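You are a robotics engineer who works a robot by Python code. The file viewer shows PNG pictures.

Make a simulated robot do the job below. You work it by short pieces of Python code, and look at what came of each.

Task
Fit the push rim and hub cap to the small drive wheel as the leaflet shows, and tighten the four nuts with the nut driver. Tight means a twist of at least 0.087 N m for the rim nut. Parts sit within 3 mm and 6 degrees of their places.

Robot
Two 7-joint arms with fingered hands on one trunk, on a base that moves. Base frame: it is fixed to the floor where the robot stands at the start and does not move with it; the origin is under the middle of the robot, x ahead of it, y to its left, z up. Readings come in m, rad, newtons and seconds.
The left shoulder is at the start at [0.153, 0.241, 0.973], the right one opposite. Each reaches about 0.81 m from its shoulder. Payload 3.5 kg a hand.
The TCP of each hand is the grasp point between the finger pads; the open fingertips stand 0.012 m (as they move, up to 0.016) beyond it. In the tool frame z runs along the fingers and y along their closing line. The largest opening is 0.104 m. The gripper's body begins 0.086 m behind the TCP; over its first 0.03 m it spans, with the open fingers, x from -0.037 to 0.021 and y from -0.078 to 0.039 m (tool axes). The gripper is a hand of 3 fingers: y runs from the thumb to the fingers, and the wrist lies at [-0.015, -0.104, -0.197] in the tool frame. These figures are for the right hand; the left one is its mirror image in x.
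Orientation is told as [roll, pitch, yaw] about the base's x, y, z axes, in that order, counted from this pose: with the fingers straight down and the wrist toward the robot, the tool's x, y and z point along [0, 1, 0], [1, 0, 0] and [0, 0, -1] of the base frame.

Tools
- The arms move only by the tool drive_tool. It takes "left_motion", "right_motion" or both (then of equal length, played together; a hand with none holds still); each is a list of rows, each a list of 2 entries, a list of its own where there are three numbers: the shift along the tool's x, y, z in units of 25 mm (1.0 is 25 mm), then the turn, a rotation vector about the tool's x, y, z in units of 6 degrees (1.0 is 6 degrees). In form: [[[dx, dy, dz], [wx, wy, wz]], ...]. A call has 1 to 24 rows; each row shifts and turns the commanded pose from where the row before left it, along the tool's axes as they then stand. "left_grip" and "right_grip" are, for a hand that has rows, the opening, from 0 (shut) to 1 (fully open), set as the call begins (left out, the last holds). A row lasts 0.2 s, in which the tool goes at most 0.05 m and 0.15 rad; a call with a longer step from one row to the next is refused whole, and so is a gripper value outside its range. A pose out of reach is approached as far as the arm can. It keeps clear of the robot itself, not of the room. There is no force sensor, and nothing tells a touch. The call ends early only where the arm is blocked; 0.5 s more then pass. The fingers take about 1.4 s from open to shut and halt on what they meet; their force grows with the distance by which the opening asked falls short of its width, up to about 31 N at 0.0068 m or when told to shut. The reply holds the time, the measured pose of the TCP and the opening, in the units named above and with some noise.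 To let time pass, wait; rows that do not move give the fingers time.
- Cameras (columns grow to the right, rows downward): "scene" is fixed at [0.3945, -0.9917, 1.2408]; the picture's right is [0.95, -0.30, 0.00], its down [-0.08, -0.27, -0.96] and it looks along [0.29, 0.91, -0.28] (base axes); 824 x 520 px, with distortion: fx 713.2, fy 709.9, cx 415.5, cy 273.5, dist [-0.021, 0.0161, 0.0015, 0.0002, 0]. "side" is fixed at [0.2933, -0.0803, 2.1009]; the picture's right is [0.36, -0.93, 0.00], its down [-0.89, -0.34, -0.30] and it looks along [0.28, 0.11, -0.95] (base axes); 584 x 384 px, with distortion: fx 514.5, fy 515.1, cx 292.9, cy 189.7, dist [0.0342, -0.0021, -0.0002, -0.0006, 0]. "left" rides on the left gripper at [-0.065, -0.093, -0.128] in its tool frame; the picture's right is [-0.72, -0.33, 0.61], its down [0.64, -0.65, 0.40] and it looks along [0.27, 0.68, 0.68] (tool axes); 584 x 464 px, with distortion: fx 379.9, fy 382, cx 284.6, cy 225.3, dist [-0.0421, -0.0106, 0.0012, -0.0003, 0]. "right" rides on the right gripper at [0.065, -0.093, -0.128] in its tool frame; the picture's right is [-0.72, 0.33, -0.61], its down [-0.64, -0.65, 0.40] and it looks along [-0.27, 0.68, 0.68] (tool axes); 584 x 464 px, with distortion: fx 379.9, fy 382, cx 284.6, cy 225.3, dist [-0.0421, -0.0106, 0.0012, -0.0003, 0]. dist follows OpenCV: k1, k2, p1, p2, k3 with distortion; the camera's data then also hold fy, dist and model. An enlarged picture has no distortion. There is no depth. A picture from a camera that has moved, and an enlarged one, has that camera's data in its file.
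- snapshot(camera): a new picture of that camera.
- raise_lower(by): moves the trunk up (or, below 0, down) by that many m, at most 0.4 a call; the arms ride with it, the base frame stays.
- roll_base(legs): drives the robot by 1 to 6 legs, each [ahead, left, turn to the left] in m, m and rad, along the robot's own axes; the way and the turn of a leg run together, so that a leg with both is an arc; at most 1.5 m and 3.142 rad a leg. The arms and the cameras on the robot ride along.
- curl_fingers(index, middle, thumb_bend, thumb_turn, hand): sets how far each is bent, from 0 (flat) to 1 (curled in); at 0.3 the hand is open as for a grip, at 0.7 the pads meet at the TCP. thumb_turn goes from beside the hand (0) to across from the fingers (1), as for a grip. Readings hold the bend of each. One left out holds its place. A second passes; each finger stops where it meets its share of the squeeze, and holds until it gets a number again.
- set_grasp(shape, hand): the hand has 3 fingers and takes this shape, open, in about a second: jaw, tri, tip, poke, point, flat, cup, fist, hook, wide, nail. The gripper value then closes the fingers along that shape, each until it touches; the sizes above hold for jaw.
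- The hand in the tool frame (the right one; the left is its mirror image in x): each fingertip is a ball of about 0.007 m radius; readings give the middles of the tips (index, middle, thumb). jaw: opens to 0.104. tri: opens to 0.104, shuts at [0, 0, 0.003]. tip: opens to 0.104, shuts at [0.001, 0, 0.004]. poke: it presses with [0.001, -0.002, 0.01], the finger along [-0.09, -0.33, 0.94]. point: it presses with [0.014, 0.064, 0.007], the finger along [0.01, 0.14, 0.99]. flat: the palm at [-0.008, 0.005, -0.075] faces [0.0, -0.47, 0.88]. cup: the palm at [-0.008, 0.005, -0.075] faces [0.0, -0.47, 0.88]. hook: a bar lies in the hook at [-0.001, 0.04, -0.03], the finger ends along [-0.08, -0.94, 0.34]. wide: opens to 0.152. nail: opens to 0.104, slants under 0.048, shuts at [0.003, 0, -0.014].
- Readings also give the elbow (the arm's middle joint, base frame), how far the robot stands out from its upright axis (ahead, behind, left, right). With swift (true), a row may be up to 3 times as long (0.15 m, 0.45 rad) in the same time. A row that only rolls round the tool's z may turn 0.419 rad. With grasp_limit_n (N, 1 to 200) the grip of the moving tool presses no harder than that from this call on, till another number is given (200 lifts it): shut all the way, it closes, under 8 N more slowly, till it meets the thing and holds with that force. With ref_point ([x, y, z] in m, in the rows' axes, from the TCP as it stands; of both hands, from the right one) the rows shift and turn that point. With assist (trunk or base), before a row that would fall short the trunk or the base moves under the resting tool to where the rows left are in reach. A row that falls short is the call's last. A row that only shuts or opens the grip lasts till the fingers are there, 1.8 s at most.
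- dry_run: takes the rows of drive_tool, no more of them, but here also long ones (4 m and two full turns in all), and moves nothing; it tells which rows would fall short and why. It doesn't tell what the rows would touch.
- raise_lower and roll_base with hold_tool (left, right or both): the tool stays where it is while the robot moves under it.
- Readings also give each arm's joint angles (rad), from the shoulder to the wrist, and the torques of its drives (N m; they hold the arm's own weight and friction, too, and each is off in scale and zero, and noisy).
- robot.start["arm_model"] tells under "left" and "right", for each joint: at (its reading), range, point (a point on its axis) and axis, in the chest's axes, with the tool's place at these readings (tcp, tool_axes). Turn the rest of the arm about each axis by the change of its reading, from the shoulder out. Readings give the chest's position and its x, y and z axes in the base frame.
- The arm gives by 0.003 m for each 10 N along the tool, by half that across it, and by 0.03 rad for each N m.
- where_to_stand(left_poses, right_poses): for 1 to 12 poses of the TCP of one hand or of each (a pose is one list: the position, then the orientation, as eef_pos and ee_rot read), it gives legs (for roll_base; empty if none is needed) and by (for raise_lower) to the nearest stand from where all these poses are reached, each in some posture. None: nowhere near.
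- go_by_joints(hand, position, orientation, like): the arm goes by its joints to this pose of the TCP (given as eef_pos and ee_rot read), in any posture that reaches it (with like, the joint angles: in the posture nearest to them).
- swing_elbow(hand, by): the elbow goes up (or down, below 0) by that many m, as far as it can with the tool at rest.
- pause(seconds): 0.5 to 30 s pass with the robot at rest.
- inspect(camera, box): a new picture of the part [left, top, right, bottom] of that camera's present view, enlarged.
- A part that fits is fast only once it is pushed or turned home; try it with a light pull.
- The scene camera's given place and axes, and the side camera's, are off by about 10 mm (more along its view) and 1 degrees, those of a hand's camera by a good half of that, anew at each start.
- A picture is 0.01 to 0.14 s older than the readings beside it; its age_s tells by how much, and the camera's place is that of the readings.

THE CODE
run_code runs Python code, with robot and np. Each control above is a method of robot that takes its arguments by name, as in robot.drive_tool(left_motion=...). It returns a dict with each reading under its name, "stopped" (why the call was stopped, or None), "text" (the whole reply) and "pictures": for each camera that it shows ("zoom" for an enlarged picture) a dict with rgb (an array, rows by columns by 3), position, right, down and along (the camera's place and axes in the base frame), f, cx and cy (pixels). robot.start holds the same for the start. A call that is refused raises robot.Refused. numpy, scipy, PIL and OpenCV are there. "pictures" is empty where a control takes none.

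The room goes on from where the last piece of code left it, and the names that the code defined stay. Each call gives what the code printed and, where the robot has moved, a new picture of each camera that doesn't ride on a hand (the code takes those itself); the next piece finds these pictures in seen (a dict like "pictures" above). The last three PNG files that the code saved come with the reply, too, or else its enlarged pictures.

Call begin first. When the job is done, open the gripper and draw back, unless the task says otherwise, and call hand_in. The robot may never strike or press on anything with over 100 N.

Request:
begin()

```text
The code runs in /workdir/runs/start0.
time_s: 0.0
left_eef_pos: [0.5621, 0.0747, 1.2102]
left_ee_rot: [-0.001, 0.001, 0.001]
left_finger_gap: 0.1037
left_shape: jaw
left_bend: [0.3, 0.3, 0.3, 0.97]
left_fingertips: [[-0.0054, 0.0581, 0.0028], [0.0113, 0.0588, 0.0042], [0.0003, -0.0592, 0.0022]]
left_joint angles: [2.724, 0.086, -1.103, 0.848, 1.339, -2.011, 0.74]
left_joint torques: [10.36, 1.1, 3.57, -0.58, -0.32, 0.54, 0.03]
left_elbow: [0.3621, 0.2407, 1.1942]
right_eef_pos: [0.4624, -0.3264, 1.1626]
right_ee_rot: [0.001, 0.0, 0.001]
right_finger_gap: 0.1034
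right_shape: jaw
right_bend: [0.3, 0.3, 0.3, 0.97]
right_fingertips: [[0.0056, 0.0577, 0.0033], [-0.0113, 0.0591, 0.0033], [-0.0006, -0.0587, 0.0023]]
right_joint angles: [2.892, 0.974, -1.368, 1.58, 1.756, -2.011, 0.663]
right_joint torques: [5.75, -6.45, 2.71, -1.4, -0.31, 0.4, -0.03]
right_elbow: [0.2632, -0.4771, 1.1325]
trunk travel left (down, up): [-0.075, 0.679]
robot x, y, heading: [0.0035, 0.002, -0.003]
stands out: [0.639, 0.24, 0.318, 0.542]
chest position: [0.133, -0.0009, 0.9804]
chest axes: [[0.9282, 0.0, -0.3722], [0.0, 1.0, 0.0], [0.3722, 0.0, 0.9282]]
at 0 s; pictures: scene, side
```

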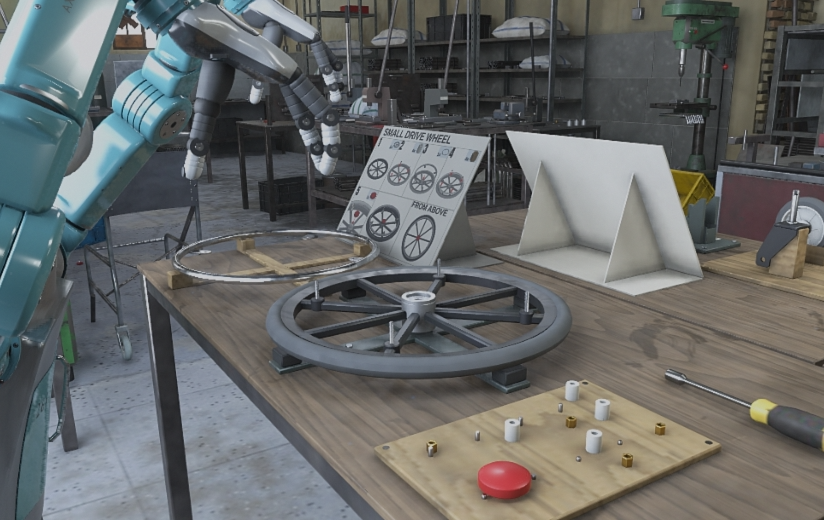

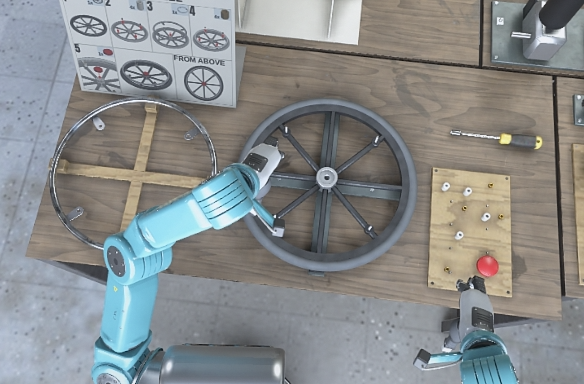

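```python
from PIL import Image
import cv2, json
def save(p,name):
    Image.fromarray(p['rgb'] if isinstance(p,dict) else p).save(name)
r=robot.inspect(camera='scene',box=[325,115,505,275]); save(r['pictures']['zoom'],'a.png')
r=robot.inspect(camera='side',box=[60,0,250,120]); save(r['pictures']['zoom'],'b.png')
print(r['text'])
print({k:(v if k!='rgb' else v.shape) for k,v in r['pictures']['zoom'].items()})
print(robot.start.keys())
print(robot.start['arm_model'])
print({k:(v if k!='rgb' else v.shape) for k,v in robot.start['pictures']['scene'].items()})
```

```text
3.10 times; it has an f, cx and cy of its own
{'position': array([ 0.2933, -0.0803,  2.1009]), 'right': array([ 0.3554, -0.9347,  0.    ]), 'down': array([-0.8904, -0.3385, -0.3044]), 'along': array([ 0.2845,  0.1082, -0.9526]), 'f': 1595.3, 'cx': 716.0, 'cy': 591.8, 'age_s': 0.037, 'rgb': (385, 584, 3)}
dict_keys(['stopped', 'text', 'time_s', 'left_eef_pos', 'left_ee_rot', 'left_finger_gap', 'left_shape', 'left_bend', 'left_fingertips', 'left_joint angles', 'left_joint torques', 'left_elbow', 'right_eef_pos', 'right_ee_rot', 'right_finger_gap', 'right_shape', 'right_bend', 'right_fingertips', 'right_joint angles', 'right_joint torques', 'right_elbow', 'trunk travel left (down, up)', 'robot x, y, heading', 'stands out', 'chest position', 'chest axes', 'pictures', 'arm_model'])
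{'left': {'at': [2.72428, 0.08535, -1.10357, 0.84753, 1.33884, -2.0101, 0.74019], 'range': [[-1.15192, 2.96706], [-0.40143, 2.56563], [-2.56563, 2.56563], [0.03491, 2.51327], [-2.86234, 2.86234], [-2.00713, 2.00713], [-3.00197, 3.00197]], 'point': [[0.02, 0.1735, 0.0], [0.02, 0.2405, 0.0], [0.0565, 0.2482, 0.0824], [0.1309, 0.2406, 0.282], [0.1452, 0.205, 0.3673], [0.1417, 0.0894, 0.5172], [0.1888, 0.0895, 0.4888]], 'axis': [[0.0, -1.0, 0.0], [-0.9142, 0.0, 0.4053], [-0.4039, -0.0852, -0.9108], [0.8318, -0.4487, -0.3268], [0.0182, 0.6105, -0.7918], [-0.3488, -0.7383, -0.5772], [-0.8558, -0.0001, 0.5173]], 'slides': [False, False, False, False, False, False, False], 'tcp': [0.3121, 0.0744, 0.373], 'tool_axes': [[-0.0001, 1.0, 0.0001], [0.9282, 0.0001, 0.3721], [0.3721, 0.0001, -0.9282]]}, 'right': {'at': [2.89149, 0.97354, -1.36869, 1.579, 1.75528, -2.0101, 0.66305], 'range': [[-1.15192, 2.96706], [-0.40143, 2.56563], [-2.56563, 2.56563], [0.03491, 2.51327], [-2.86234, 2.86234], [-2.00713, 2.00713], [-3.00197, 3.00197]], 'point': [[0.02, -0.1735, 0.0], [0.02, -0.2405, 0.0], [0.0326, -0.3153, 0.0493], [0.0622, -0.4741, 0.1883], [0.0666, -0.448, 0.2781], [0.0675, -0.3425, 0.4352], [0.1146, -0.3425, 0.4068]], 'axis': [[0.0, -1.0, 0.0], [0.9689, 0.0, -0.2476], [0.1392, -0.8269, 0.5448], [-0.9902, -0.1129, 0.0816], [0.0048, 0.5577, 0.83], [0.3186, -0.7876, 0.5274], [0.8559, -0.0001, -0.5172]], 'slides': [False, False, False, False, False, False, False], 'tcp': [0.2379, -0.3274, 0.291], 'tool_axes': [[-0.0003, 1.0, -0.0007], [0.9281, 0.0005, 0.3723], [0.3723, -0.0005, -0.9281]]}}
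{'position': array([ 0.3945, -0.9917,  1.2408]), 'right': array([ 0.9535, -0.3014,  0.    ]), 'down': array([-0.0849, -0.2686, -0.9595]), 'along': array([ 0.2892,  0.9149, -0.2817]), 'f': 713.2, 'cx': 415.5, 'cy': 273.5, 'fy': 709.9, 'dist': array([-0.021 ,  0.0161,  0.0015,  0.0002,  0.    ]), 'model': 'radial', 'age_s': 0.03, 'rgb': (520, 824, 3)}
at 0 s; pictures: a.png, b.png
```

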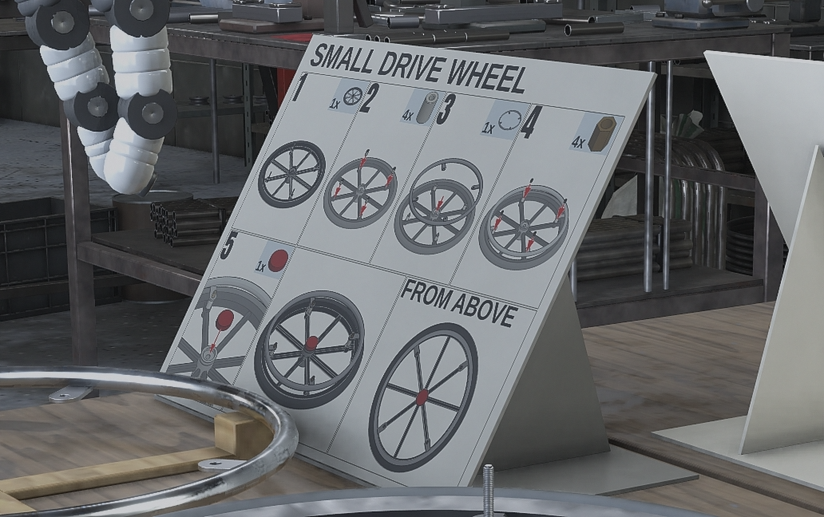

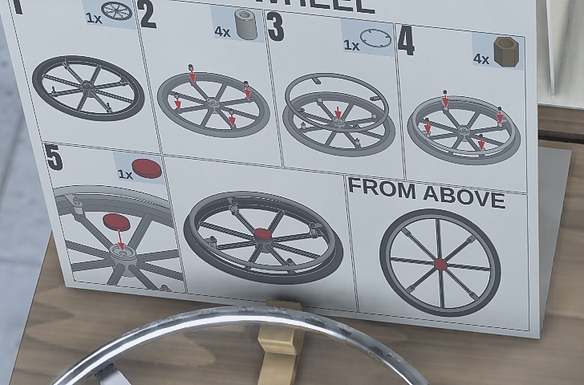

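```python
r=robot.inspect(camera='scene',box=[370,360,730,520]); save(r['pictures']['zoom'],'a.png')
r=robot.inspect(camera='scene',box=[255,235,585,405]); save(r['pictures']['zoom'],'b.png')
r=robot.inspect(camera='side',box=[410,110,570,310]); save(r['pictures']['zoom'],'c.png')
```

```text
at 0 s; pictures: a.png, b.png, c.png
```

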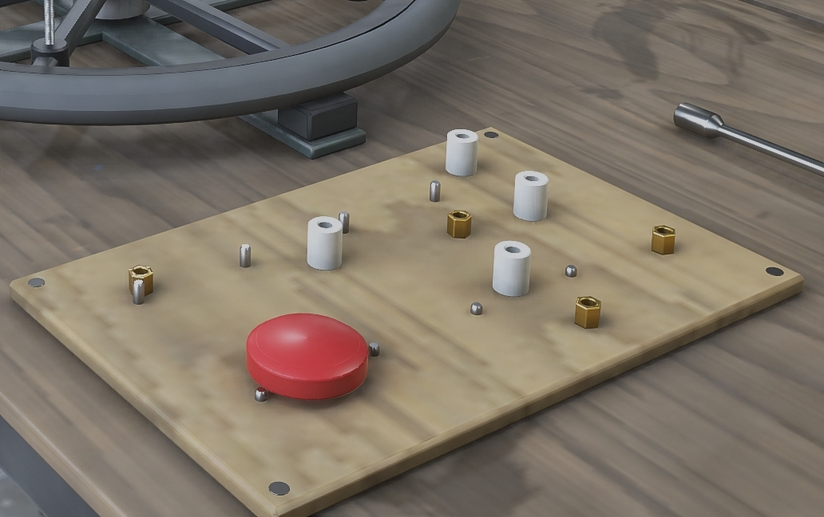

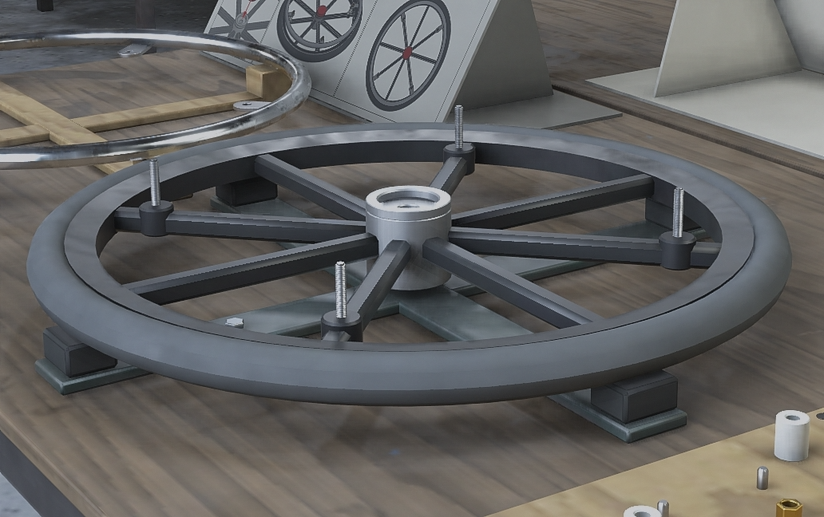

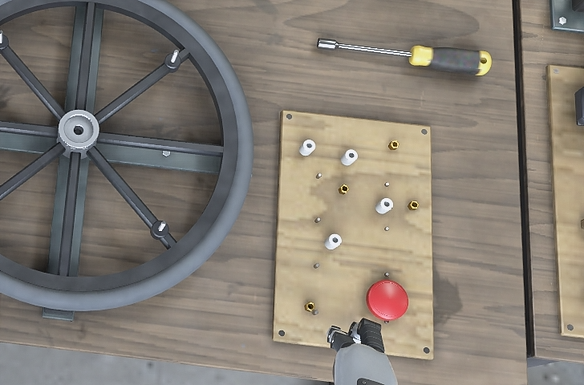

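```python
r=robot.inspect(camera='scene',box=[155,210,395,300]); save(r['pictures']['zoom'],'a.png')
r=robot.inspect(camera='side',box=[30,85,240,260]); save(r['pictures']['zoom'],'b.png')
r=robot.inspect(camera='side',box=[230,85,430,285]); save(r['pictures']['zoom'],'c.png')
```

```text
at 0 s; pictures: a.png, b.png, c.png
```

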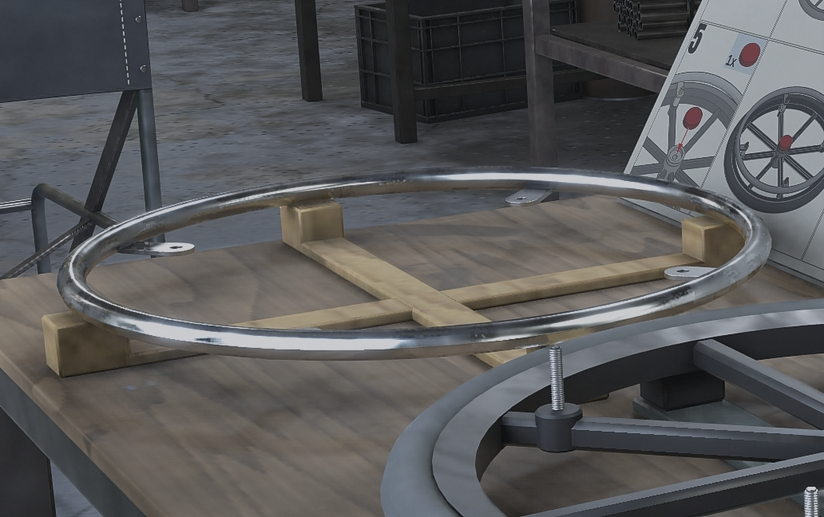

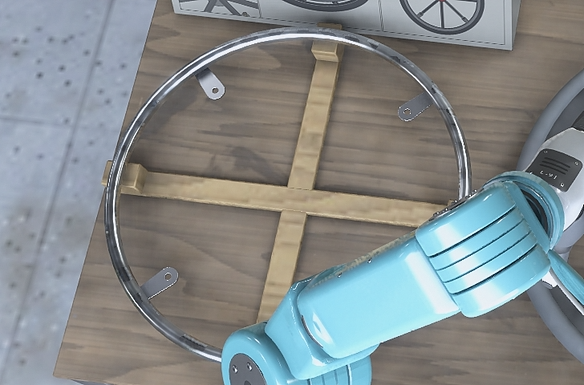

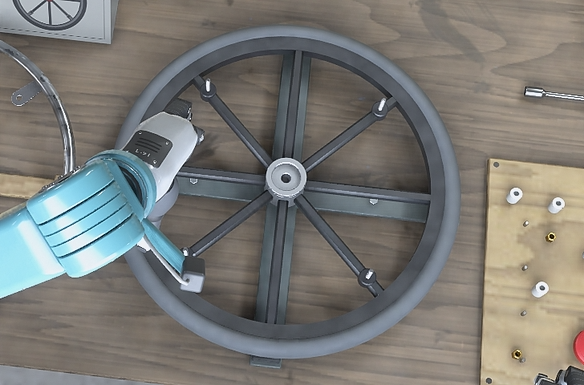

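```python
from scipy.spatial.transform import Rotation as Rot
np.set_printoptions(precision=4,suppress=True,linewidth=150)
def K(p): return np.array([[p['f'],0,p['cx']],[0,p.get('fy',p['f']),p['cy']],[0,0,1.]])
def Rc(p):
    M=np.array([p['right'],p['down'],p['along']],float).T
    U,_,Vt=np.linalg.svd(M); return U@Vt
def ray(p,u,v):
    d=p.get('dist',None)
    if d is None: x=np.array([(u-p['cx'])/p['f'],(v-p['cy'])/p.get('fy',p['f'])])
    else: x=cv2.undistortPoints(np.array([[[u,v]]],float),K(p),np.array(d,float))[0,0]
    w=Rc(p)@np.array([x[0],x[1],1.]); return np.array(p['position'],float),w/np.linalg.norm(w)
def proj(p,X):
    X=np.atleast_2d(np.array(X,float)); c=(X-p['position'])@Rc(p)
    d=p.get('dist',None)
    uv,_=cv2.projectPoints(c,np.zeros(3),np.zeros(3),K(p),np.zeros(5) if d is None else np.array(d,float))
    return uv[:,0,:].squeeze()
def onz(p,u,v,z):
    o,d=ray(p,u,v); return o+d*(z-o[2])/d[2]
def tri(obs):
    A=np.zeros((3,3));b=np.zeros(3);rs=[ray(*o) for o in obs]
    for o,d in rs:
        P=np.eye(3)-np.outer(d,d);A+=P;b+=P@o
    X=np.linalg.solve(A,b)
    return X,[round(float(np.linalg.norm(np.cross(X-o,d))),4) for o,d in rs]
SC=robot.start['pictures']['scene'];SD=robot.start['pictures']['side']
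pts={'hub':((418,296),(327,176)),'studNR':((391,323),(370,227)),'studFR':((527,293),(378,136)),'studFL':((438,259),(286,128)),
'cap':((505,475),(487,265)),'sp1':((572,382),(446,185)),'sp2':((602,401),(468,190)),'sp3':((594,432),(487,216)),'sp4':((512,421),(460,234)),
'nut1':((660,425),(491,185)),'nut2':((571,418),(464,209)),'nut3':((627,457),(502,217)),'nut4':((431,443),(447,270)),'drvtip':((668,375),(452,133)),'drvcollar':((760,410),(503,140)),
'bcFR':((709,442),(507,178)),'bcFL':((585,383),(436,171)),'bcNL':((386,447),(432,283))}
for k,(a,b) in pts.items(): print(k,*tri([(SC,*a),(SD,*b)]))
```

```text
hub [ 0.7114 -0.0098  0.9029] [0.0026, 0.0026]
studNR [ 0.6264 -0.1489  0.9165] [0.001, 0.001]
studFR [ 0.8509 -0.094   0.9199] [0.0015, 0.0015]
studFL [0.7904 0.1279 0.919 ] [0.0013, 0.0013]
cap [ 0.6547 -0.4443  0.8614] [0.0028, 0.0028]
sp1 [ 0.8107 -0.2962  0.8714] [0.002, 0.002]
sp2 [ 0.8179 -0.3512  0.871 ] [0.0023, 0.0023]
sp3 [ 0.7699 -0.4121  0.8712] [0.0031, 0.0031]
sp4 [ 0.7013 -0.3618  0.8701] [0.0015, 0.0015]
nut1 [ 0.8568 -0.4046  0.861 ] [0.0036, 0.0036]
nut2 [ 0.773  -0.358   0.8593] [0.0042, 0.0042]
nut3 [ 0.7851 -0.4503  0.8605] [0.0035, 0.0035]
nut4 [ 0.6094 -0.3587  0.8574] [0.0023, 0.0023]
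drvtip [ 0.9647 -0.2756  0.8503] [0.0022, 0.0022]
drvcollar [ 0.9906 -0.4048  0.8578] [0.0048, 0.0048]
bcFR [ 0.8932 -0.4401  0.853 ] [0.0037, 0.0037]
bcFL [ 0.8473 -0.2657  0.851 ] [0.0025, 0.0025]
bcNL [ 0.5677 -0.3354  0.8474] [0.0012, 0.0012]
at 0 s; pictures: none, as the robot has not moved
```

```python
for uv in [(30,260),(562,318),(300,290)]: print(onz(SD,*uv,0.84))
r=robot.raise_lower(by=0.25); print(r['text'])
for c in ['left','right']:
    s=robot.snapshot(camera=c); save(s['pictures'][c],c+'.png')
print(s['text']); print(s.keys())
```

```text
[0.2734 0.5989 0.84  ]
[ 0.5988 -0.644   0.84  ]
[ 0.4382 -0.0436  0.84  ]
time_s: 3.5
left_eef_pos: [0.4926, 0.0746, 1.5137]
left_ee_rot: [0.0, -0.115, 0.001]
left_finger_gap: 0.1037
left_shape: jaw
left_bend: [0.3, 0.3, 0.3, 0.97]
left_fingertips: [[-0.0054, 0.0581, 0.0028], [0.0113, 0.0588, 0.0042], [0.0003, -0.0592, 0.0022]]
left_joint angles: [2.566, -0.133, -0.916, 0.347, 1.0, -1.895, 0.428]
left_joint torques: [10.3, 2.3, 1.85, 0.9, -0.21, 0.71, 0.0]
left_elbow: [0.2331, 0.1805, 1.4706]
right_eef_pos: [0.4637, -0.3273, 1.4126]
right_ee_rot: [-0.002, -0.005, 0.002]
right_finger_gap: 0.1034
right_shape: jaw
right_bend: [0.3, 0.3, 0.3, 0.97]
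right_fingertips: [[0.0056, 0.0577, 0.0033], [-0.0113, 0.0591, 0.0033], [-0.0006, -0.0587, 0.0023]]
right_joint angles: [2.309, 0.791, -1.101, 1.314, 1.431, -2.005, 0.487]
right_joint torques: [9.07, -4.65, 3.09, -0.35, -0.26, 0.44, 0.0]
right_elbow: [0.2376, -0.44, 1.3755]
trunk travel left (down, up): [-0.325, 0.429]
robot x, y, heading: [0.0035, 0.002, -0.003]
stands out: [0.566, 0.24, 0.3, 0.509]
chest position: [0.0396, -0.0006, 1.2306]
chest axes: [[0.9941, 0.0, -0.1086], [0.0, 1.0, -0.0001], [0.1086, 0.0001, 0.9941]]
the left hand was carried 0.07 m aside
taken
dict_keys(['stopped', 'text', 'taken', 'pictures'])
at 4 s; pictures: scene, side, left.png, right.png
```

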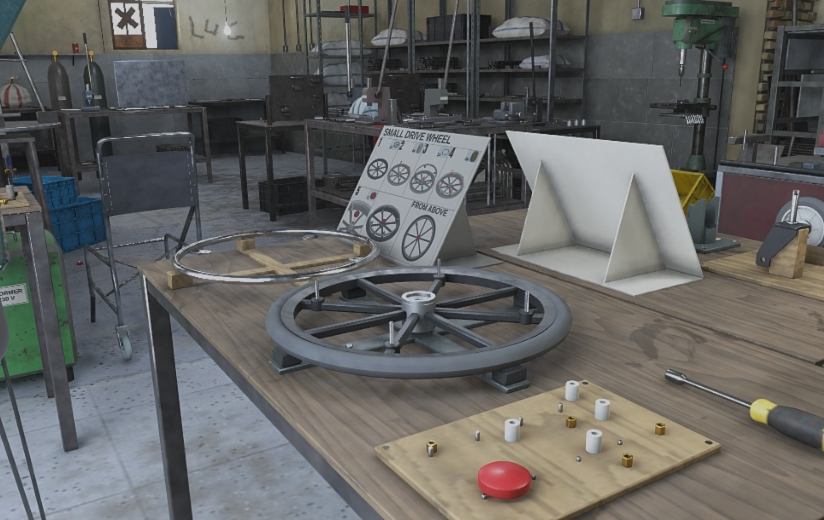

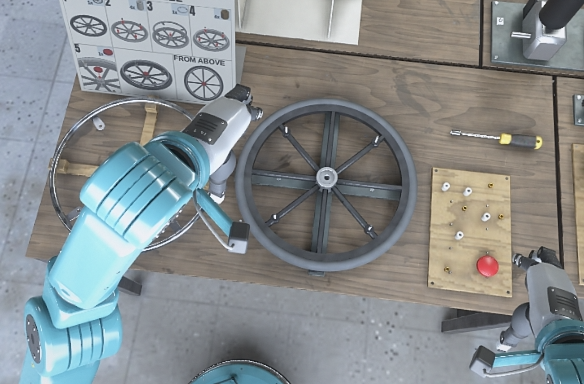

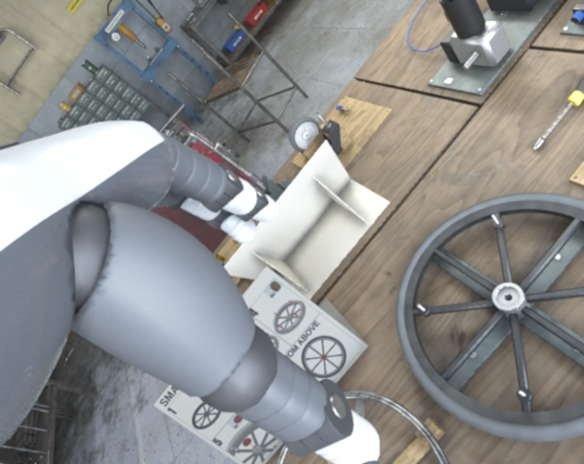

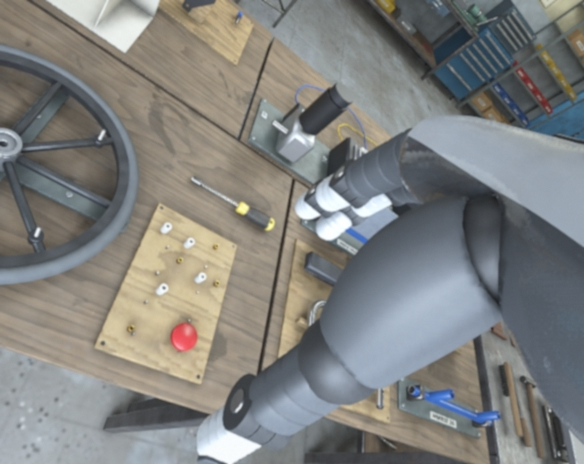

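```python
R0=np.array([[0,1,0],[1,0,0],[0,0,-1.]]).T
def e2R(e): return Rot.from_euler('xyz',e).as_matrix()@R0
def R2e(R): return Rot.from_matrix(R@R0.T).as_euler('xyz')
S=dict(r)
def upd(r):
    global S
    for k,v in r.items():
        if k not in('pictures',): S[k]=v
    return r
def pose(h,r=None):
    r=r or S
    return np.array(r[h+'_eef_pos'],float),e2R(r[h+'_ee_rot'])
AM=robot.start['arm_model']
def chest(r=None):
    r=r or S
    return np.array(r['chest position'],float),np.array(r['chest axes'],float).T
def fkc(h,q,full=False):
    m=AM[h];R=np.eye(3);t=np.zeros(3);P=[];A=[]
    for i in range(7):
        a=np.array(m['axis'][i]);a=a/np.linalg.norm(a);p=np.array(m['point'][i])
        P.append(R@p+t);A.append(R@a)
        Ri=Rot.from_rotvec(a*(q[i]-m['at'][i])).as_matrix()
        t=R@(p-Ri@p)+t;R=R@Ri
    Ta=np.array(m['tool_axes']).T;U,_,Vt=np.linalg.svd(Ta);Ta=U@Vt
    x=R@np.array(m['tcp'])+t
    return (x,R@Ta,np.array(P),np.array(A)) if full else (x,R@Ta)
def fk(h,q,ch=None):
    cp,cR=ch or chest();x,R=fkc(h,q);return cp+cR@x,cR@R
for h in['left','right']:
    x,R=fk(h,S[h+'_joint angles']);print(x,R2e(R),S[h+'_eef_pos'],S[h+'_ee_rot'])
    p=robot.snapshot(camera=h)['pictures'][h];x,R=pose(h)
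    print(R.T@(p['position']-x),(R.T@Rc(p)).T)
    print({k:v for k,v in p.items() if k!='rgb'})
print(type(r['left_eef_pos']),r['left_eef_pos'],r['left_ee_rot'])
x,R,P,A=fkc('right',[0]*7,True);print(x,R,P,A,sep='\n')
```

```text
[0.4929 0.0728 1.5137] [-0.0017 -0.1136  0.0004] [0.4926, 0.0746, 1.5137] [0.0, -0.115, 0.001]
[-0.0649 -0.0919 -0.1282] [[-0.719  -0.3275  0.613 ]
 [ 0.6414 -0.6525  0.4036]
 [ 0.2678  0.6834  0.6792]]
{'position': array([0.3867, 0.0096, 1.6305]), 'right': array([-0.2543, -0.7192, -0.6465]), 'down': array([-0.6025,  0.6407, -0.4758]), 'along': array([ 0.7565,  0.2685, -0.5963]), 'f': 379.9, 'cx': 284.6, 'cy': 225.3, 'fy': 382.0, 'dist': array([-0.0421, -0.0106,  0.0012, -0.0003,  0.    ]), 'model': 'radial', 'age_s': 0.032}
[ 0.4639 -0.3283  1.4122] [-0.001  -0.0054  0.0011] [0.4637, -0.3273, 1.4126] [-0.002, -0.005, 0.002]
[ 0.0659 -0.0922 -0.1281] [[-0.7197  0.3265 -0.6127]
 [-0.6402 -0.6536  0.4036]
 [-0.2687  0.6827  0.6794]]
{'position': array([ 0.3707, -0.2613,  1.5401]), 'right': array([ 0.3249, -0.7178,  0.6158]), 'down': array([-0.6503, -0.6422, -0.4056]), 'along': array([ 0.6867, -0.2687, -0.6755]), 'f': 379.9, 'cx': 284.6, 'cy': 225.3, 'fy': 382.0, 'dist': array([-0.0421, -0.0106,  0.0012, -0.0003,  0.    ]), 'model': 'radial', 'age_s': 0.033}
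<class 'list'> [0.4926, 0.0746, 1.5137] [0.0, -0.115, 0.001]
[-0.0152 -0.2255 -0.8004]
[[ 0.0003  0.7987 -0.6017]
 [ 1.     -0.0003  0.0001]
 [-0.0001 -0.6017 -0.7987]]
[[ 0.02   -0.1735  0.    ]
 [ 0.02   -0.2405  0.    ]
 [ 0.02   -0.2405 -0.0905]
 [ 0.0487 -0.2405 -0.3016]
 [ 0.02   -0.2405 -0.3907]
 [ 0.02   -0.2406 -0.58  ]
 [ 0.0201 -0.2406 -0.635 ]]
[[ 0.     -1.      0.    ]
 [-1.      0.      0.0001]
 [-0.0001 -0.0001 -1.    ]
 [-0.0001 -1.      0.0001]
 [ 0.     -0.0001 -1.    ]
 [-0.0002 -1.      0.0001]
 [ 0.0001 -0.0001 -1.    ]]
at 4 s; pictures: none, as the robot has not moved
```

```python
print(onz(SD,445,322,0.03),onz(SD,135,290,0.03),onz(SD,235,361,0.25))
TH=np.radians(14.0)
def T2B(u,v,z=0): return np.array([u*np.cos(TH)-v*np.sin(TH),u*np.sin(TH)+v*np.cos(TH),z])
def B2T(X): return np.array([X[0]*np.cos(TH)+X[1]*np.sin(TH),-X[0]*np.sin(TH)+X[1]*np.cos(TH),X[2]])
def ik(h,x,R,q0,ch=None,it=150,margin=0.03):
    cp,cR=ch or chest();xt=cR.T@(x-cp);Rt=cR.T@R
    rg=np.array(AM[h]['range']);q=np.clip(np.array(q0,float),rg[:,0]+margin,rg[:,1]-margin)
    for k in range(it):
        xx,RR,P,A=fkc(h,q,True)
        e=np.r_[xt-xx,0.3*Rot.from_matrix(Rt@RR.T).as_rotvec()]
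        if np.linalg.norm(e)<1e-4: break
        J=np.r_[np.cross(A,xx-P).T,0.3*A.T]
        free=np.ones(7,bool)
        for _ in range(3):
            Jf=J*free;dq=Jf.T@np.linalg.solve(Jf@Jf.T+1e-4*np.eye(6),e)
            bad=((q+dq<rg[:,0]+margin)&(dq<0)&(q<rg[:,0]+margin+1e-6))|((q+dq>rg[:,1]-margin)&(dq>0)&(q>rg[:,1]-margin-1e-6))
            if not bad.any():break
            free&=~bad
        m=np.abs(dq).max()
        if m>0.3:dq*=0.3/m
        q=np.clip(q+dq,rg[:,0]+margin,rg[:,1]-margin)
    return q,np.linalg.norm(e)
CMD={}
def sync(h=None):
    for hh in([h] if h else['left','right']): CMD[hh]=pose(hh)
def interp(x0,Ra,x1,Rb,n):
    w=Rot.from_matrix(Ra.T@Rb).as_rotvec()
    return [(x0+(x1-x0)*k/n,Ra@Rot.from_rotvec(w*k/n).as_matrix()) for k in range(1,n+1)]
def torows(x,R,ps):
    rows=[]
    for x1,R1 in ps:
        rows.append([(R.T@(x1-x)/0.025).tolist(),(Rot.from_matrix(R.T@R1).as_rotvec()/np.radians(6)).tolist()]);x,R=x1,R1
    return rows
def play(paths,grip={},quiet=False,**kw):
    n=len(next(iter(paths.values())));r=None
    for i in range(0,n,24):
        a={}
        for h,ps in paths.items():
            a[h+'_motion']=torows(*CMD[h],ps[i:i+24])
            if h in grip and i==0:a[h+'_grip']=float(grip[h])
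        r=upd(robot.drive_tool(**a,**kw))
        for h,ps in paths.items(): CMD[h]=ps[i:i+24][-1]
        if r['stopped']:
            print('STOPPED',r['stopped'],r['text'][-400:]);sync();return r
    if not quiet:
        for h in paths:
            x,R=pose(h);print(h,'at',x,S[h+'_ee_rot'],'err mm',((x-CMD[h][0])*1e3).round(1),'deg',np.degrees(Rot.from_matrix(R@CMD[h][1].T).as_rotvec()).round(2),'gap',S[h+'_finger_gap'])
    return r
def nsteps(h,x,R,v,w):
    x0,Ra=CMD[h];return int(max(1,np.ceil(np.linalg.norm(x-x0)/v),np.ceil(Rot.from_matrix(Ra.T@R).magnitude()/w)))
def move(h,x=None,R=None,v=0.03,w=0.1,grip=None,**kw):
    x=CMD[h][0] if x is None else np.array(x,float);R=CMD[h][1] if R is None else R
    return play({h:interp(*CMD[h],x,R,nsteps(h,x,R,v,w))},{} if grip is None else {h:grip},**kw)
def rel(h,d,**kw): return move(h,CMD[h][0]+np.array(d,float),**kw)
def dry(h,x,R):
    ps=interp(*CMD[h],np.array(x,float),R,min(24,nsteps(h,np.array(x,float),R,0.04,0.12)))
    return robot.dry_run(**{h+'_motion':torows(*CMD[h],ps)})['text']
def snap(c): return robot.snapshot(camera=c)['pictures'][c]
def zoom(c,box): return robot.inspect(camera=c,box=[int(round(b)) for b in box])['pictures']['zoom']
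def Ry(yaw_deg,pitch_deg=0,roll_deg=0): return e2R([np.radians(roll_deg),np.radians(pitch_deg),TH+np.radians(yaw_deg)])
r=upd(robot.roll_base(legs=[[0,0,float(TH)],[0.19,-0.17,0]]));print(r['text']);sync()
```

```text
[ 0.6178 -0.5898  0.03  ] [0.3003 0.5912 0.03  ] [0.2051 0.0967 0.25  ]
time_s: 6.6
left_eef_pos: [0.6888, 0.0773, 1.5127]
left_ee_rot: [0.002, -0.114, 0.244]
left_finger_gap: 0.1037
left_shape: jaw
left_bend: [0.3, 0.3, 0.3, 0.97]
left_fingertips: [[-0.0054, 0.0581, 0.0028], [0.0113, 0.0588, 0.0042], [0.0003, -0.0592, 0.0022]]
left_joint angles: [2.564, -0.127, -0.916, 0.358, 1.0, -1.899, 0.431]
left_joint torques: [10.41, 1.94, 1.85, 0.89, -0.21, 0.64, 0.03]
left_elbow: [0.4082, 0.1153, 1.472]
right_eef_pos: [0.7581, -0.32, 1.4121]
right_ee_rot: [0.0, 0.004, 0.243]
right_finger_gap: 0.1034
right_shape: jaw
right_bend: [0.3, 0.3, 0.3, 0.97]
right_fingertips: [[0.0056, 0.0577, 0.0033], [-0.0113, 0.0591, 0.0033], [-0.0006, -0.0587, 0.0023]]
right_joint angles: [2.311, 0.785, -1.103, 1.304, 1.433, -2.011, 0.485]
right_joint torques: [8.85, -3.88, 3.16, -0.15, -0.17, 0.42, -0.02]
right_elbow: [0.5628, -0.481, 1.3767]
trunk travel left (down, up): [-0.325, 0.429]
robot x, y, heading: [0.2275, -0.1126, 0.242]
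stands out: [0.566, 0.24, 0.299, 0.508]
chest position: [0.2674, -0.1051, 1.231]
chest axes: [[0.9649, 0.2389, -0.109], [-0.2403, 0.9707, 0.0003], [0.1059, 0.0259, 0.994]]
at 7 s; pictures: scene, side
```

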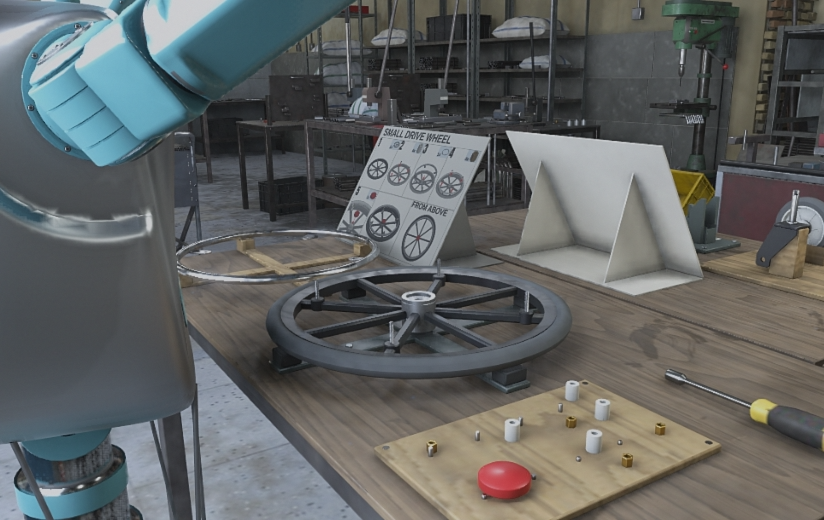

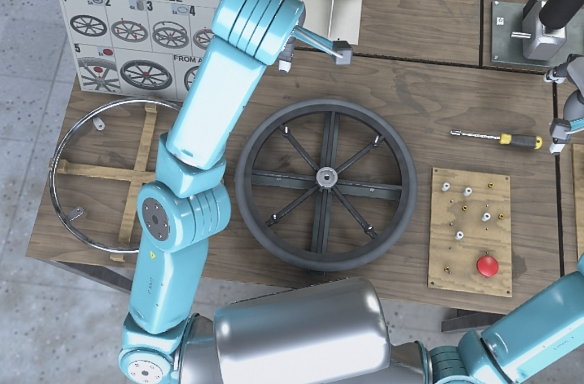

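```python
print(dry('right',T2B(0.62,-0.56,1.03),Ry(0)))
print(dry('left',T2B(0.60,0.02,1.10),Ry(0)))
move('right',T2B(0.62,-0.56,1.03),Ry(0));move('left',T2B(0.60,0.02,1.10),Ry(0))
print(S['text'])
for c in['left','right']: save(snap(c),c+'.png')
```

```text
every row is in reach
right fingertips at the last pose, as now bent (base frame): [[0.792, -0.373, 1.027], [0.797, -0.39, 1.026], [0.68, -0.408, 1.028]]
every row is in reach
left fingertips at the last pose, as now bent (base frame): [[0.636, 0.172, 1.098], [0.633, 0.188, 1.097], [0.521, 0.149, 1.099]]
right at [ 0.7386 -0.3946  1.0292] [-0.002, 0.002, 0.243] err mm [ 1.5 -1.2 -0.8] deg [-0.14  0.08 -0.08] gap 0.1041
left at [0.5779 0.1658 1.1004] [-0.006, -0.001, 0.242] err mm [0.6 1.2 0.4] deg [-0.32 -0.14 -0.13] gap 0.1037
time_s: 13.2
left_eef_pos: [0.5779, 0.1658, 1.1004]
left_ee_rot: [-0.006, -0.001, 0.242]
left_finger_gap: 0.1037
left_shape: jaw
left_bend: [0.3, 0.3, 0.3, 0.97]
left_fingertips: [[-0.0054, 0.0581, 0.0028], [0.0113, 0.0588, 0.0042], [0.0003, -0.0592, 0.0022]]
left_joint angles: [1.939, 0.99, -1.552, 2.442, 1.201, -1.532, 1.461]
left_joint torques: [9.05, -1.85, 5.73, -1.01, -0.45, 0.06, 0.04]
left_elbow: [0.3517, 0.4057, 1.2822]
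right_eef_pos: [0.7386, -0.3944, 1.0289]
right_ee_rot: [0.0, 0.002, 0.243]
right_finger_gap: 0.1041
right_shape: jaw
right_bend: [0.3, 0.3, 0.3, 0.97]
right_fingertips: [[0.0056, 0.0577, 0.0033], [-0.0113, 0.0591, 0.0033], [-0.0006, -0.0587, 0.0023]]
right_joint angles: [1.637, 1.607, -1.539, 2.203, 1.166, -1.042, 0.705]
right_joint torques: [4.52, 0.01, 5.47, 0.45, -0.31, 0.39, 0.01]
right_elbow: [0.4379, -0.6204, 1.2286]
left joints allow a turn about the tool's z of: [4.189, -2.094]
trunk travel left (down, up): [-0.325, 0.429]
robot x, y, heading: [0.2279, -0.1128, 0.242]
stands out: [0.503, 0.24, 0.538, 0.607]
chest position: [0.2671, -0.1052, 1.2313]
chest axes: [[0.965, 0.2389, -0.1083], [-0.2403, 0.9707, 0.0001], [0.1052, 0.0259, 0.9941]]
at 13 s; pictures: scene, side, left.png, right.png
```

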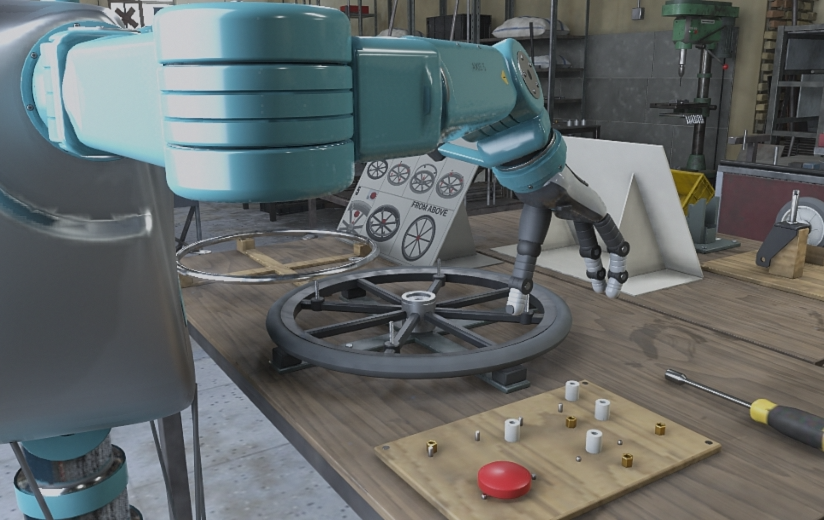

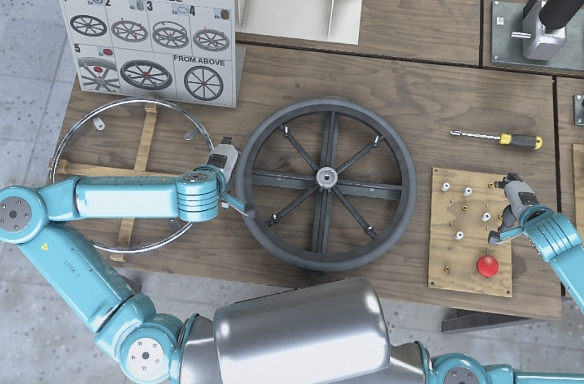

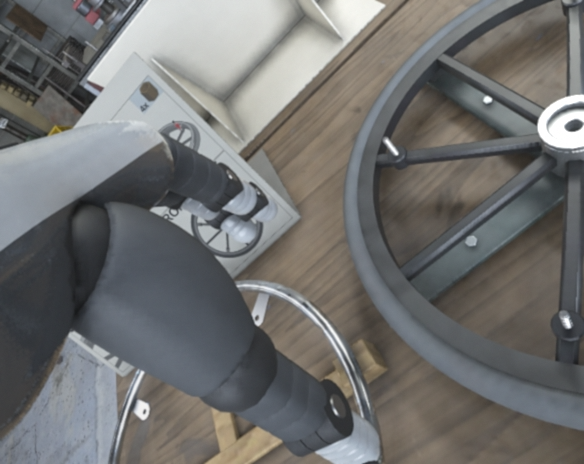

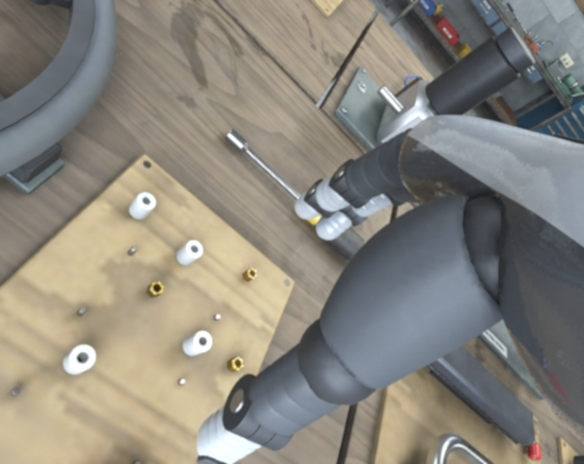

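```python
def zat(c,uv,half=48): return zoom(c,[uv[0]-half,uv[1]-half*464/584,uv[0]+half,uv[1]+half*464/584])
def mosaic(ims,cols=2,scale=1.0):
    ims=[(i['rgb'] if isinstance(i,dict) else i) for i in ims]
    if scale!=1: ims=[cv2.resize(i,None,fx=scale,fy=scale,interpolation=cv2.INTER_AREA) for i in ims]
    H=max(i.shape[0] for i in ims);W=max(i.shape[1] for i in ims);rows=(len(ims)+cols-1)//cols
    M=np.zeros((H*rows,W*cols,3),np.uint8)
    for k,i in enumerate(ims): M[k//cols*H:k//cols*H+i.shape[0],k%cols*W:k%cols*W+i.shape[1]]=i
    return M
zs=[zat('right',(215,352)),zat('right',(170,270)),zat('right',(255,160)),zat('left',(535,325))]
save(mosaic(zs),'a.png')
for z in zs: print({k:v for k,v in z.items() if k!='rgb'},z['rgb'].shape)
```

```text
{'position': array([ 0.6335, -0.3539,  1.1568]), 'right': array([ 0.4914, -0.6181,  0.6136]), 'down': array([-0.4798, -0.78  , -0.4015]), 'along': array([ 0.7268, -0.0971, -0.6799]), 'f': 2269.7, 'cx': 711.9, 'cy': -527.8, 'age_s': 0.043} (462, 584, 3)
{'position': array([ 0.6335, -0.3539,  1.1568]), 'right': array([ 0.4914, -0.6181,  0.6136]), 'down': array([-0.4798, -0.78  , -0.4015]), 'along': array([ 0.7268, -0.0971, -0.6799]), 'f': 2276.4, 'cx': 983.6, 'cy': -37.4, 'age_s': 0.043} (462, 584, 3)
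{'position': array([ 0.6335, -0.3539,  1.1568]), 'right': array([ 0.4914, -0.6181,  0.6136]), 'down': array([-0.4798, -0.78  , -0.4015]), 'along': array([ 0.7268, -0.0971, -0.6799]), 'f': 2299.2, 'cx': 472.2, 'cy': 625.9, 'age_s': 0.043} (462, 584, 3)
{'position': array([0.5041, 0.0819, 1.2291]), 'right': array([-0.1426, -0.7814, -0.6076]), 'down': array([-0.7859,  0.4624, -0.4104]), 'along': array([ 0.6016,  0.419 , -0.68  ]), 'f': 2096.8, 'cx': -1133.7, 'cy': -333.4, 'age_s': 0.042} (462, 584, 3)
at 13 s; pictures: a.png
```

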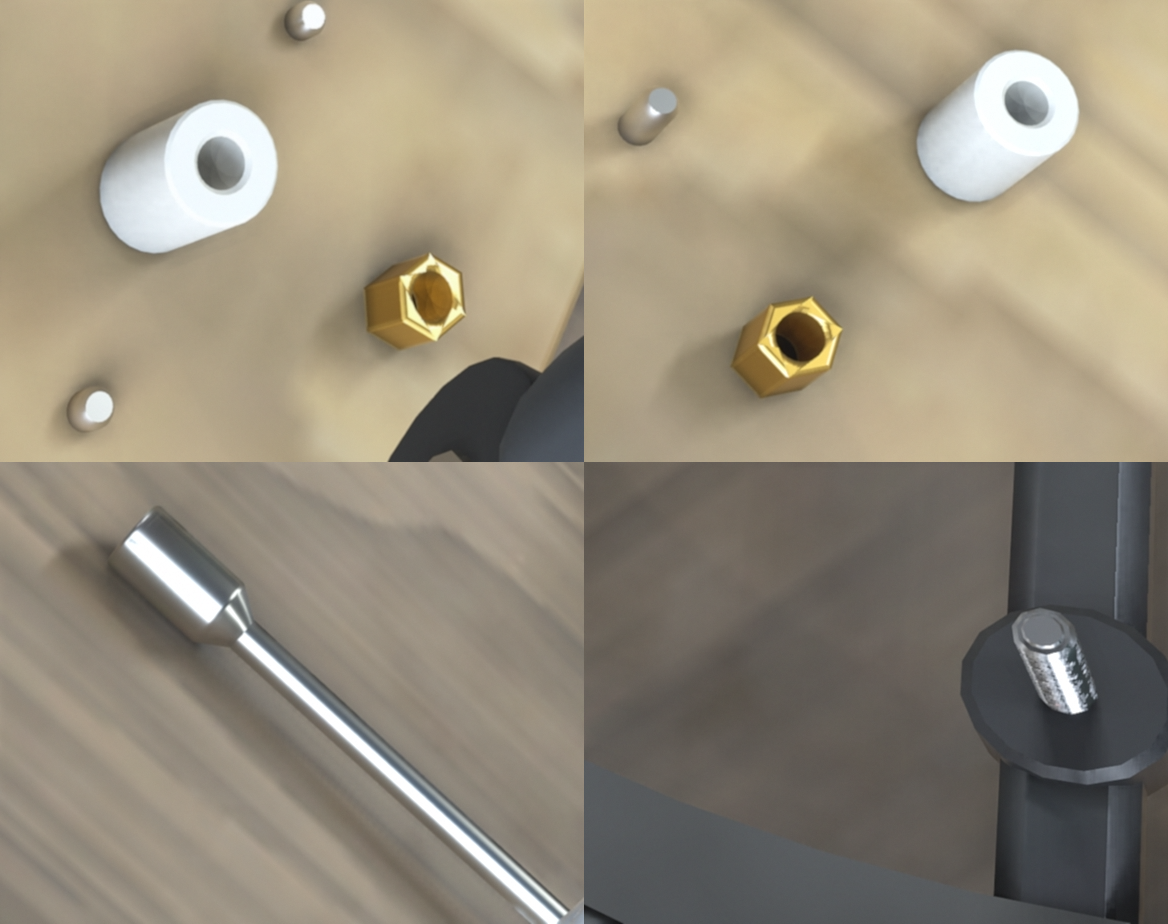

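```python
def mount_nom(h):
    s=1 if h=='right' else -1
    M=np.array([[-0.72,0.3270*s,-0.6128*s],[-0.6408*s,-0.6530,0.4036],[-0.2683*s,0.683,0.6793]]).T
    U,_,Vt=np.linalg.svd(M);return np.array([0.065*s,-0.093,-0.128]),U@Vt
def hole_det(z,uv0=None):
    g=cv2.GaussianBlur(z['rgb'],(0,0),1.0).astype(float)
    mn=g.min(2);w=(mn>0.88*np.percentile(mn,99.5)).astype(np.uint8)
    cs,hi=cv2.findContours(w,cv2.RETR_CCOMP,cv2.CHAIN_APPROX_NONE);best=None
    if hi is None:return None
    uv0=np.array(z['rgb'].shape[1::-1])/2 if uv0 is None else uv0
    for c,hh in zip(cs,hi[0]):
        if hh[3]<0 or len(c)<50: continue
        e=cv2.fitEllipse(c);A=cv2.contourArea(c);q=A/(np.pi*e[1][0]*e[1][1]/4)
        if abs(q-1)>0.02 or min(e[1])/max(e[1])<0.3:continue
        d=np.linalg.norm(np.array(e[0])-uv0)
        if best is None or d<best[0]:best=(d,e)
    return None if best is None or best[0]>170 else best[1]
def visible(h,uv):
    u,v=uv
    if h=='left':u=569-u
    if u<25 or v<25 or v>440 or u>545:return False
    poly=np.array([(170,464),(185,400),(290,310),(275,190),(400,95),(584,120),(584,464)],np.float32)
    return cv2.pointPolygonTest(poly,(float(u),float(v)),False)<0
SP={'sp1':np.array([0.8107,-0.2962,0.8714]),'sp2':np.array([0.8179,-0.3512,0.871]),'sp3':np.array([0.7699,-0.4121,0.8712]),'sp4':np.array([0.7013,-0.3618,0.8701])}
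OBS=[];ZS=[]
def collect(h):
    p=snap(h);n=[]
    for k,X in SP.items():
        uv=proj(p,X)
        if not visible(h,uv):continue
        z=zat(h,uv);e=hole_det(z,proj(z,X))
        if e is None: n.append(k+'?');continue
        im=z['rgb'].copy();cv2.ellipse(im,e,(255,0,0),1);ZS.append(im)
        OBS.append((h,k,{a:b for a,b in z.items() if a!='rgb'},np.array(e[0]),e));n.append(k)
    return n
def look(h,X,R,dist,px=(150,230)):
    t,M=mount_nom(h);u,v=px
    if h=='left':u=569-u
    d=np.array([(u-284.6)/380,(v-225.3)/382,1]);d/=np.linalg.norm(d)
    return X-R@(t+M@d*dist)
print(collect('right'))
C=np.mean(list(SP.values()),0)
plan=[(0,0,0,0.28,(140,230)),(40,0,0,0.30,(140,200)),(80,0,0,0.30,(150,230)),(40,20,0,0.33,(170,130)),(0,20,0,0.33,(150,300)),(-35,0,0,0.30,(130,230))]
for yw,pt,rl,ds,px in plan:
    R=Ry(yw,pt,rl);x=look('right',C,R,ds,px);q,e=ik('right',x,R,S['right_joint angles']);print(B2T(x),round(e,4),q.round(2))
save(mosaic(ZS,4,0.5),'a.png')
```

```text
['sp1', 'sp2', 'sp3', 'sp4']
[ 0.6149 -0.5966  0.983 ] 0.0001 [ 1.55  1.66 -1.63  2.13  1.11 -0.85  0.63]
[ 0.6586 -0.6408  0.9908] 0.0 [ 1.59  1.47 -1.6   1.52  2.03 -0.96 -0.82]
[ 0.7128 -0.6066  0.9978] 0.0 [ 1.59  1.01 -1.54  0.87  2.21 -1.49 -1.58]
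[ 0.6588 -0.6667  1.0178] 0.0 [ 1.67  1.28 -1.52  1.36  1.74 -1.37 -0.64]
[ 0.6853 -0.5548  1.0452] 0.0 [ 1.7   1.17 -1.48  1.66  1.45 -1.42  0.49]
[ 0.5789 -0.5562  1.0023] 0.0 [ 1.58  1.54 -1.6   2.44  0.82 -1.47  1.57]
at 13 s; pictures: a.png
```

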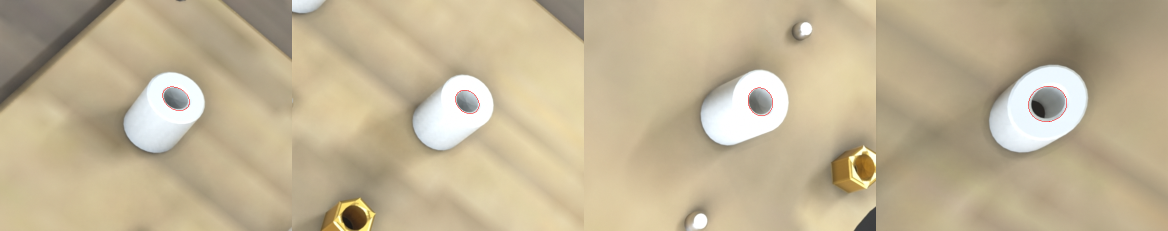

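```python
plan=[(0,0,0,0.28,(140,230)),(0,0,0,0.24,(150,260)),(20,0,15,0.26,(150,200)),(40,0,0,0.30,(140,200)),(45,0,0,0.24,(170,240)),(80,0,0,0.30,(150,230)),(70,-10,0,0.25,(150,230)),(40,20,0,0.33,(170,130)),(20,15,-15,0.26,(160,230)),(0,20,0,0.33,(150,300)),(-35,0,0,0.30,(130,230)),(-25,10,0,0.24,(170,230)),(0,10,0,0.36,(300,70))]
ZS=[]
for yw,pt,rl,ds,px in plan:
    R=Ry(yw,pt,rl);x=look('right',C,R,ds,px)
    if x[2]<0.935: print('skip low',x);continue
    q,e=ik('right',x,R,S['right_joint angles'])
    if e>1e-3: print('skip ik',e);continue
    r=move('right',x,R)
    if r['stopped']:break
    upd(robot.pause(seconds=0.5))
    print(collect('right'))
save(mosaic(ZS,8,0.25),'a.png')
```

```text
right at [ 0.7414 -0.4313  0.9825] [-0.002, 0.002, 0.245] err mm [ 0.4 -1.1 -0.5] deg [-0.14  0.08  0.04] gap 0.1041
Traceback (most recent call last):
  File "code11", line 11, in <module>
    print(collect('right'))
          ~~~~~~~^^^^^^^^^
  File "code10", line 31, in collect
    z=zat(h,uv);e=hole_det(z,proj(z,X))
  File "code9", line 1, in zat
    def zat(c,uv,half=48): return zoom(c,[uv[0]-half,uv[1]-half*464/584,uv[0]+half,uv[1]+half*464/584])
                                  ~~~~^^^^^^^^^^^^^^^^^^^^^^^^^^^^^^^^^^^^^^^^^^^^^^^^^^^^^^^^^^^^^^^^^
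  File "code7", line 59, in zoom
    def zoom(c,box): return robot.inspect(camera=c,box=[int(round(b)) for b in box])['pictures']['zoom']
                            ~~~~~~~~~~~~~^^^^^^^^^^^^^^^^^^^^^^^^^^^^^^^^^^^^^^^^^^^
Refused: -1 is not a number from 0 to 584
at 15 s; pictures: scene, side, 037_zoom.png, 038_zoom.png, 039_zoom.png
```

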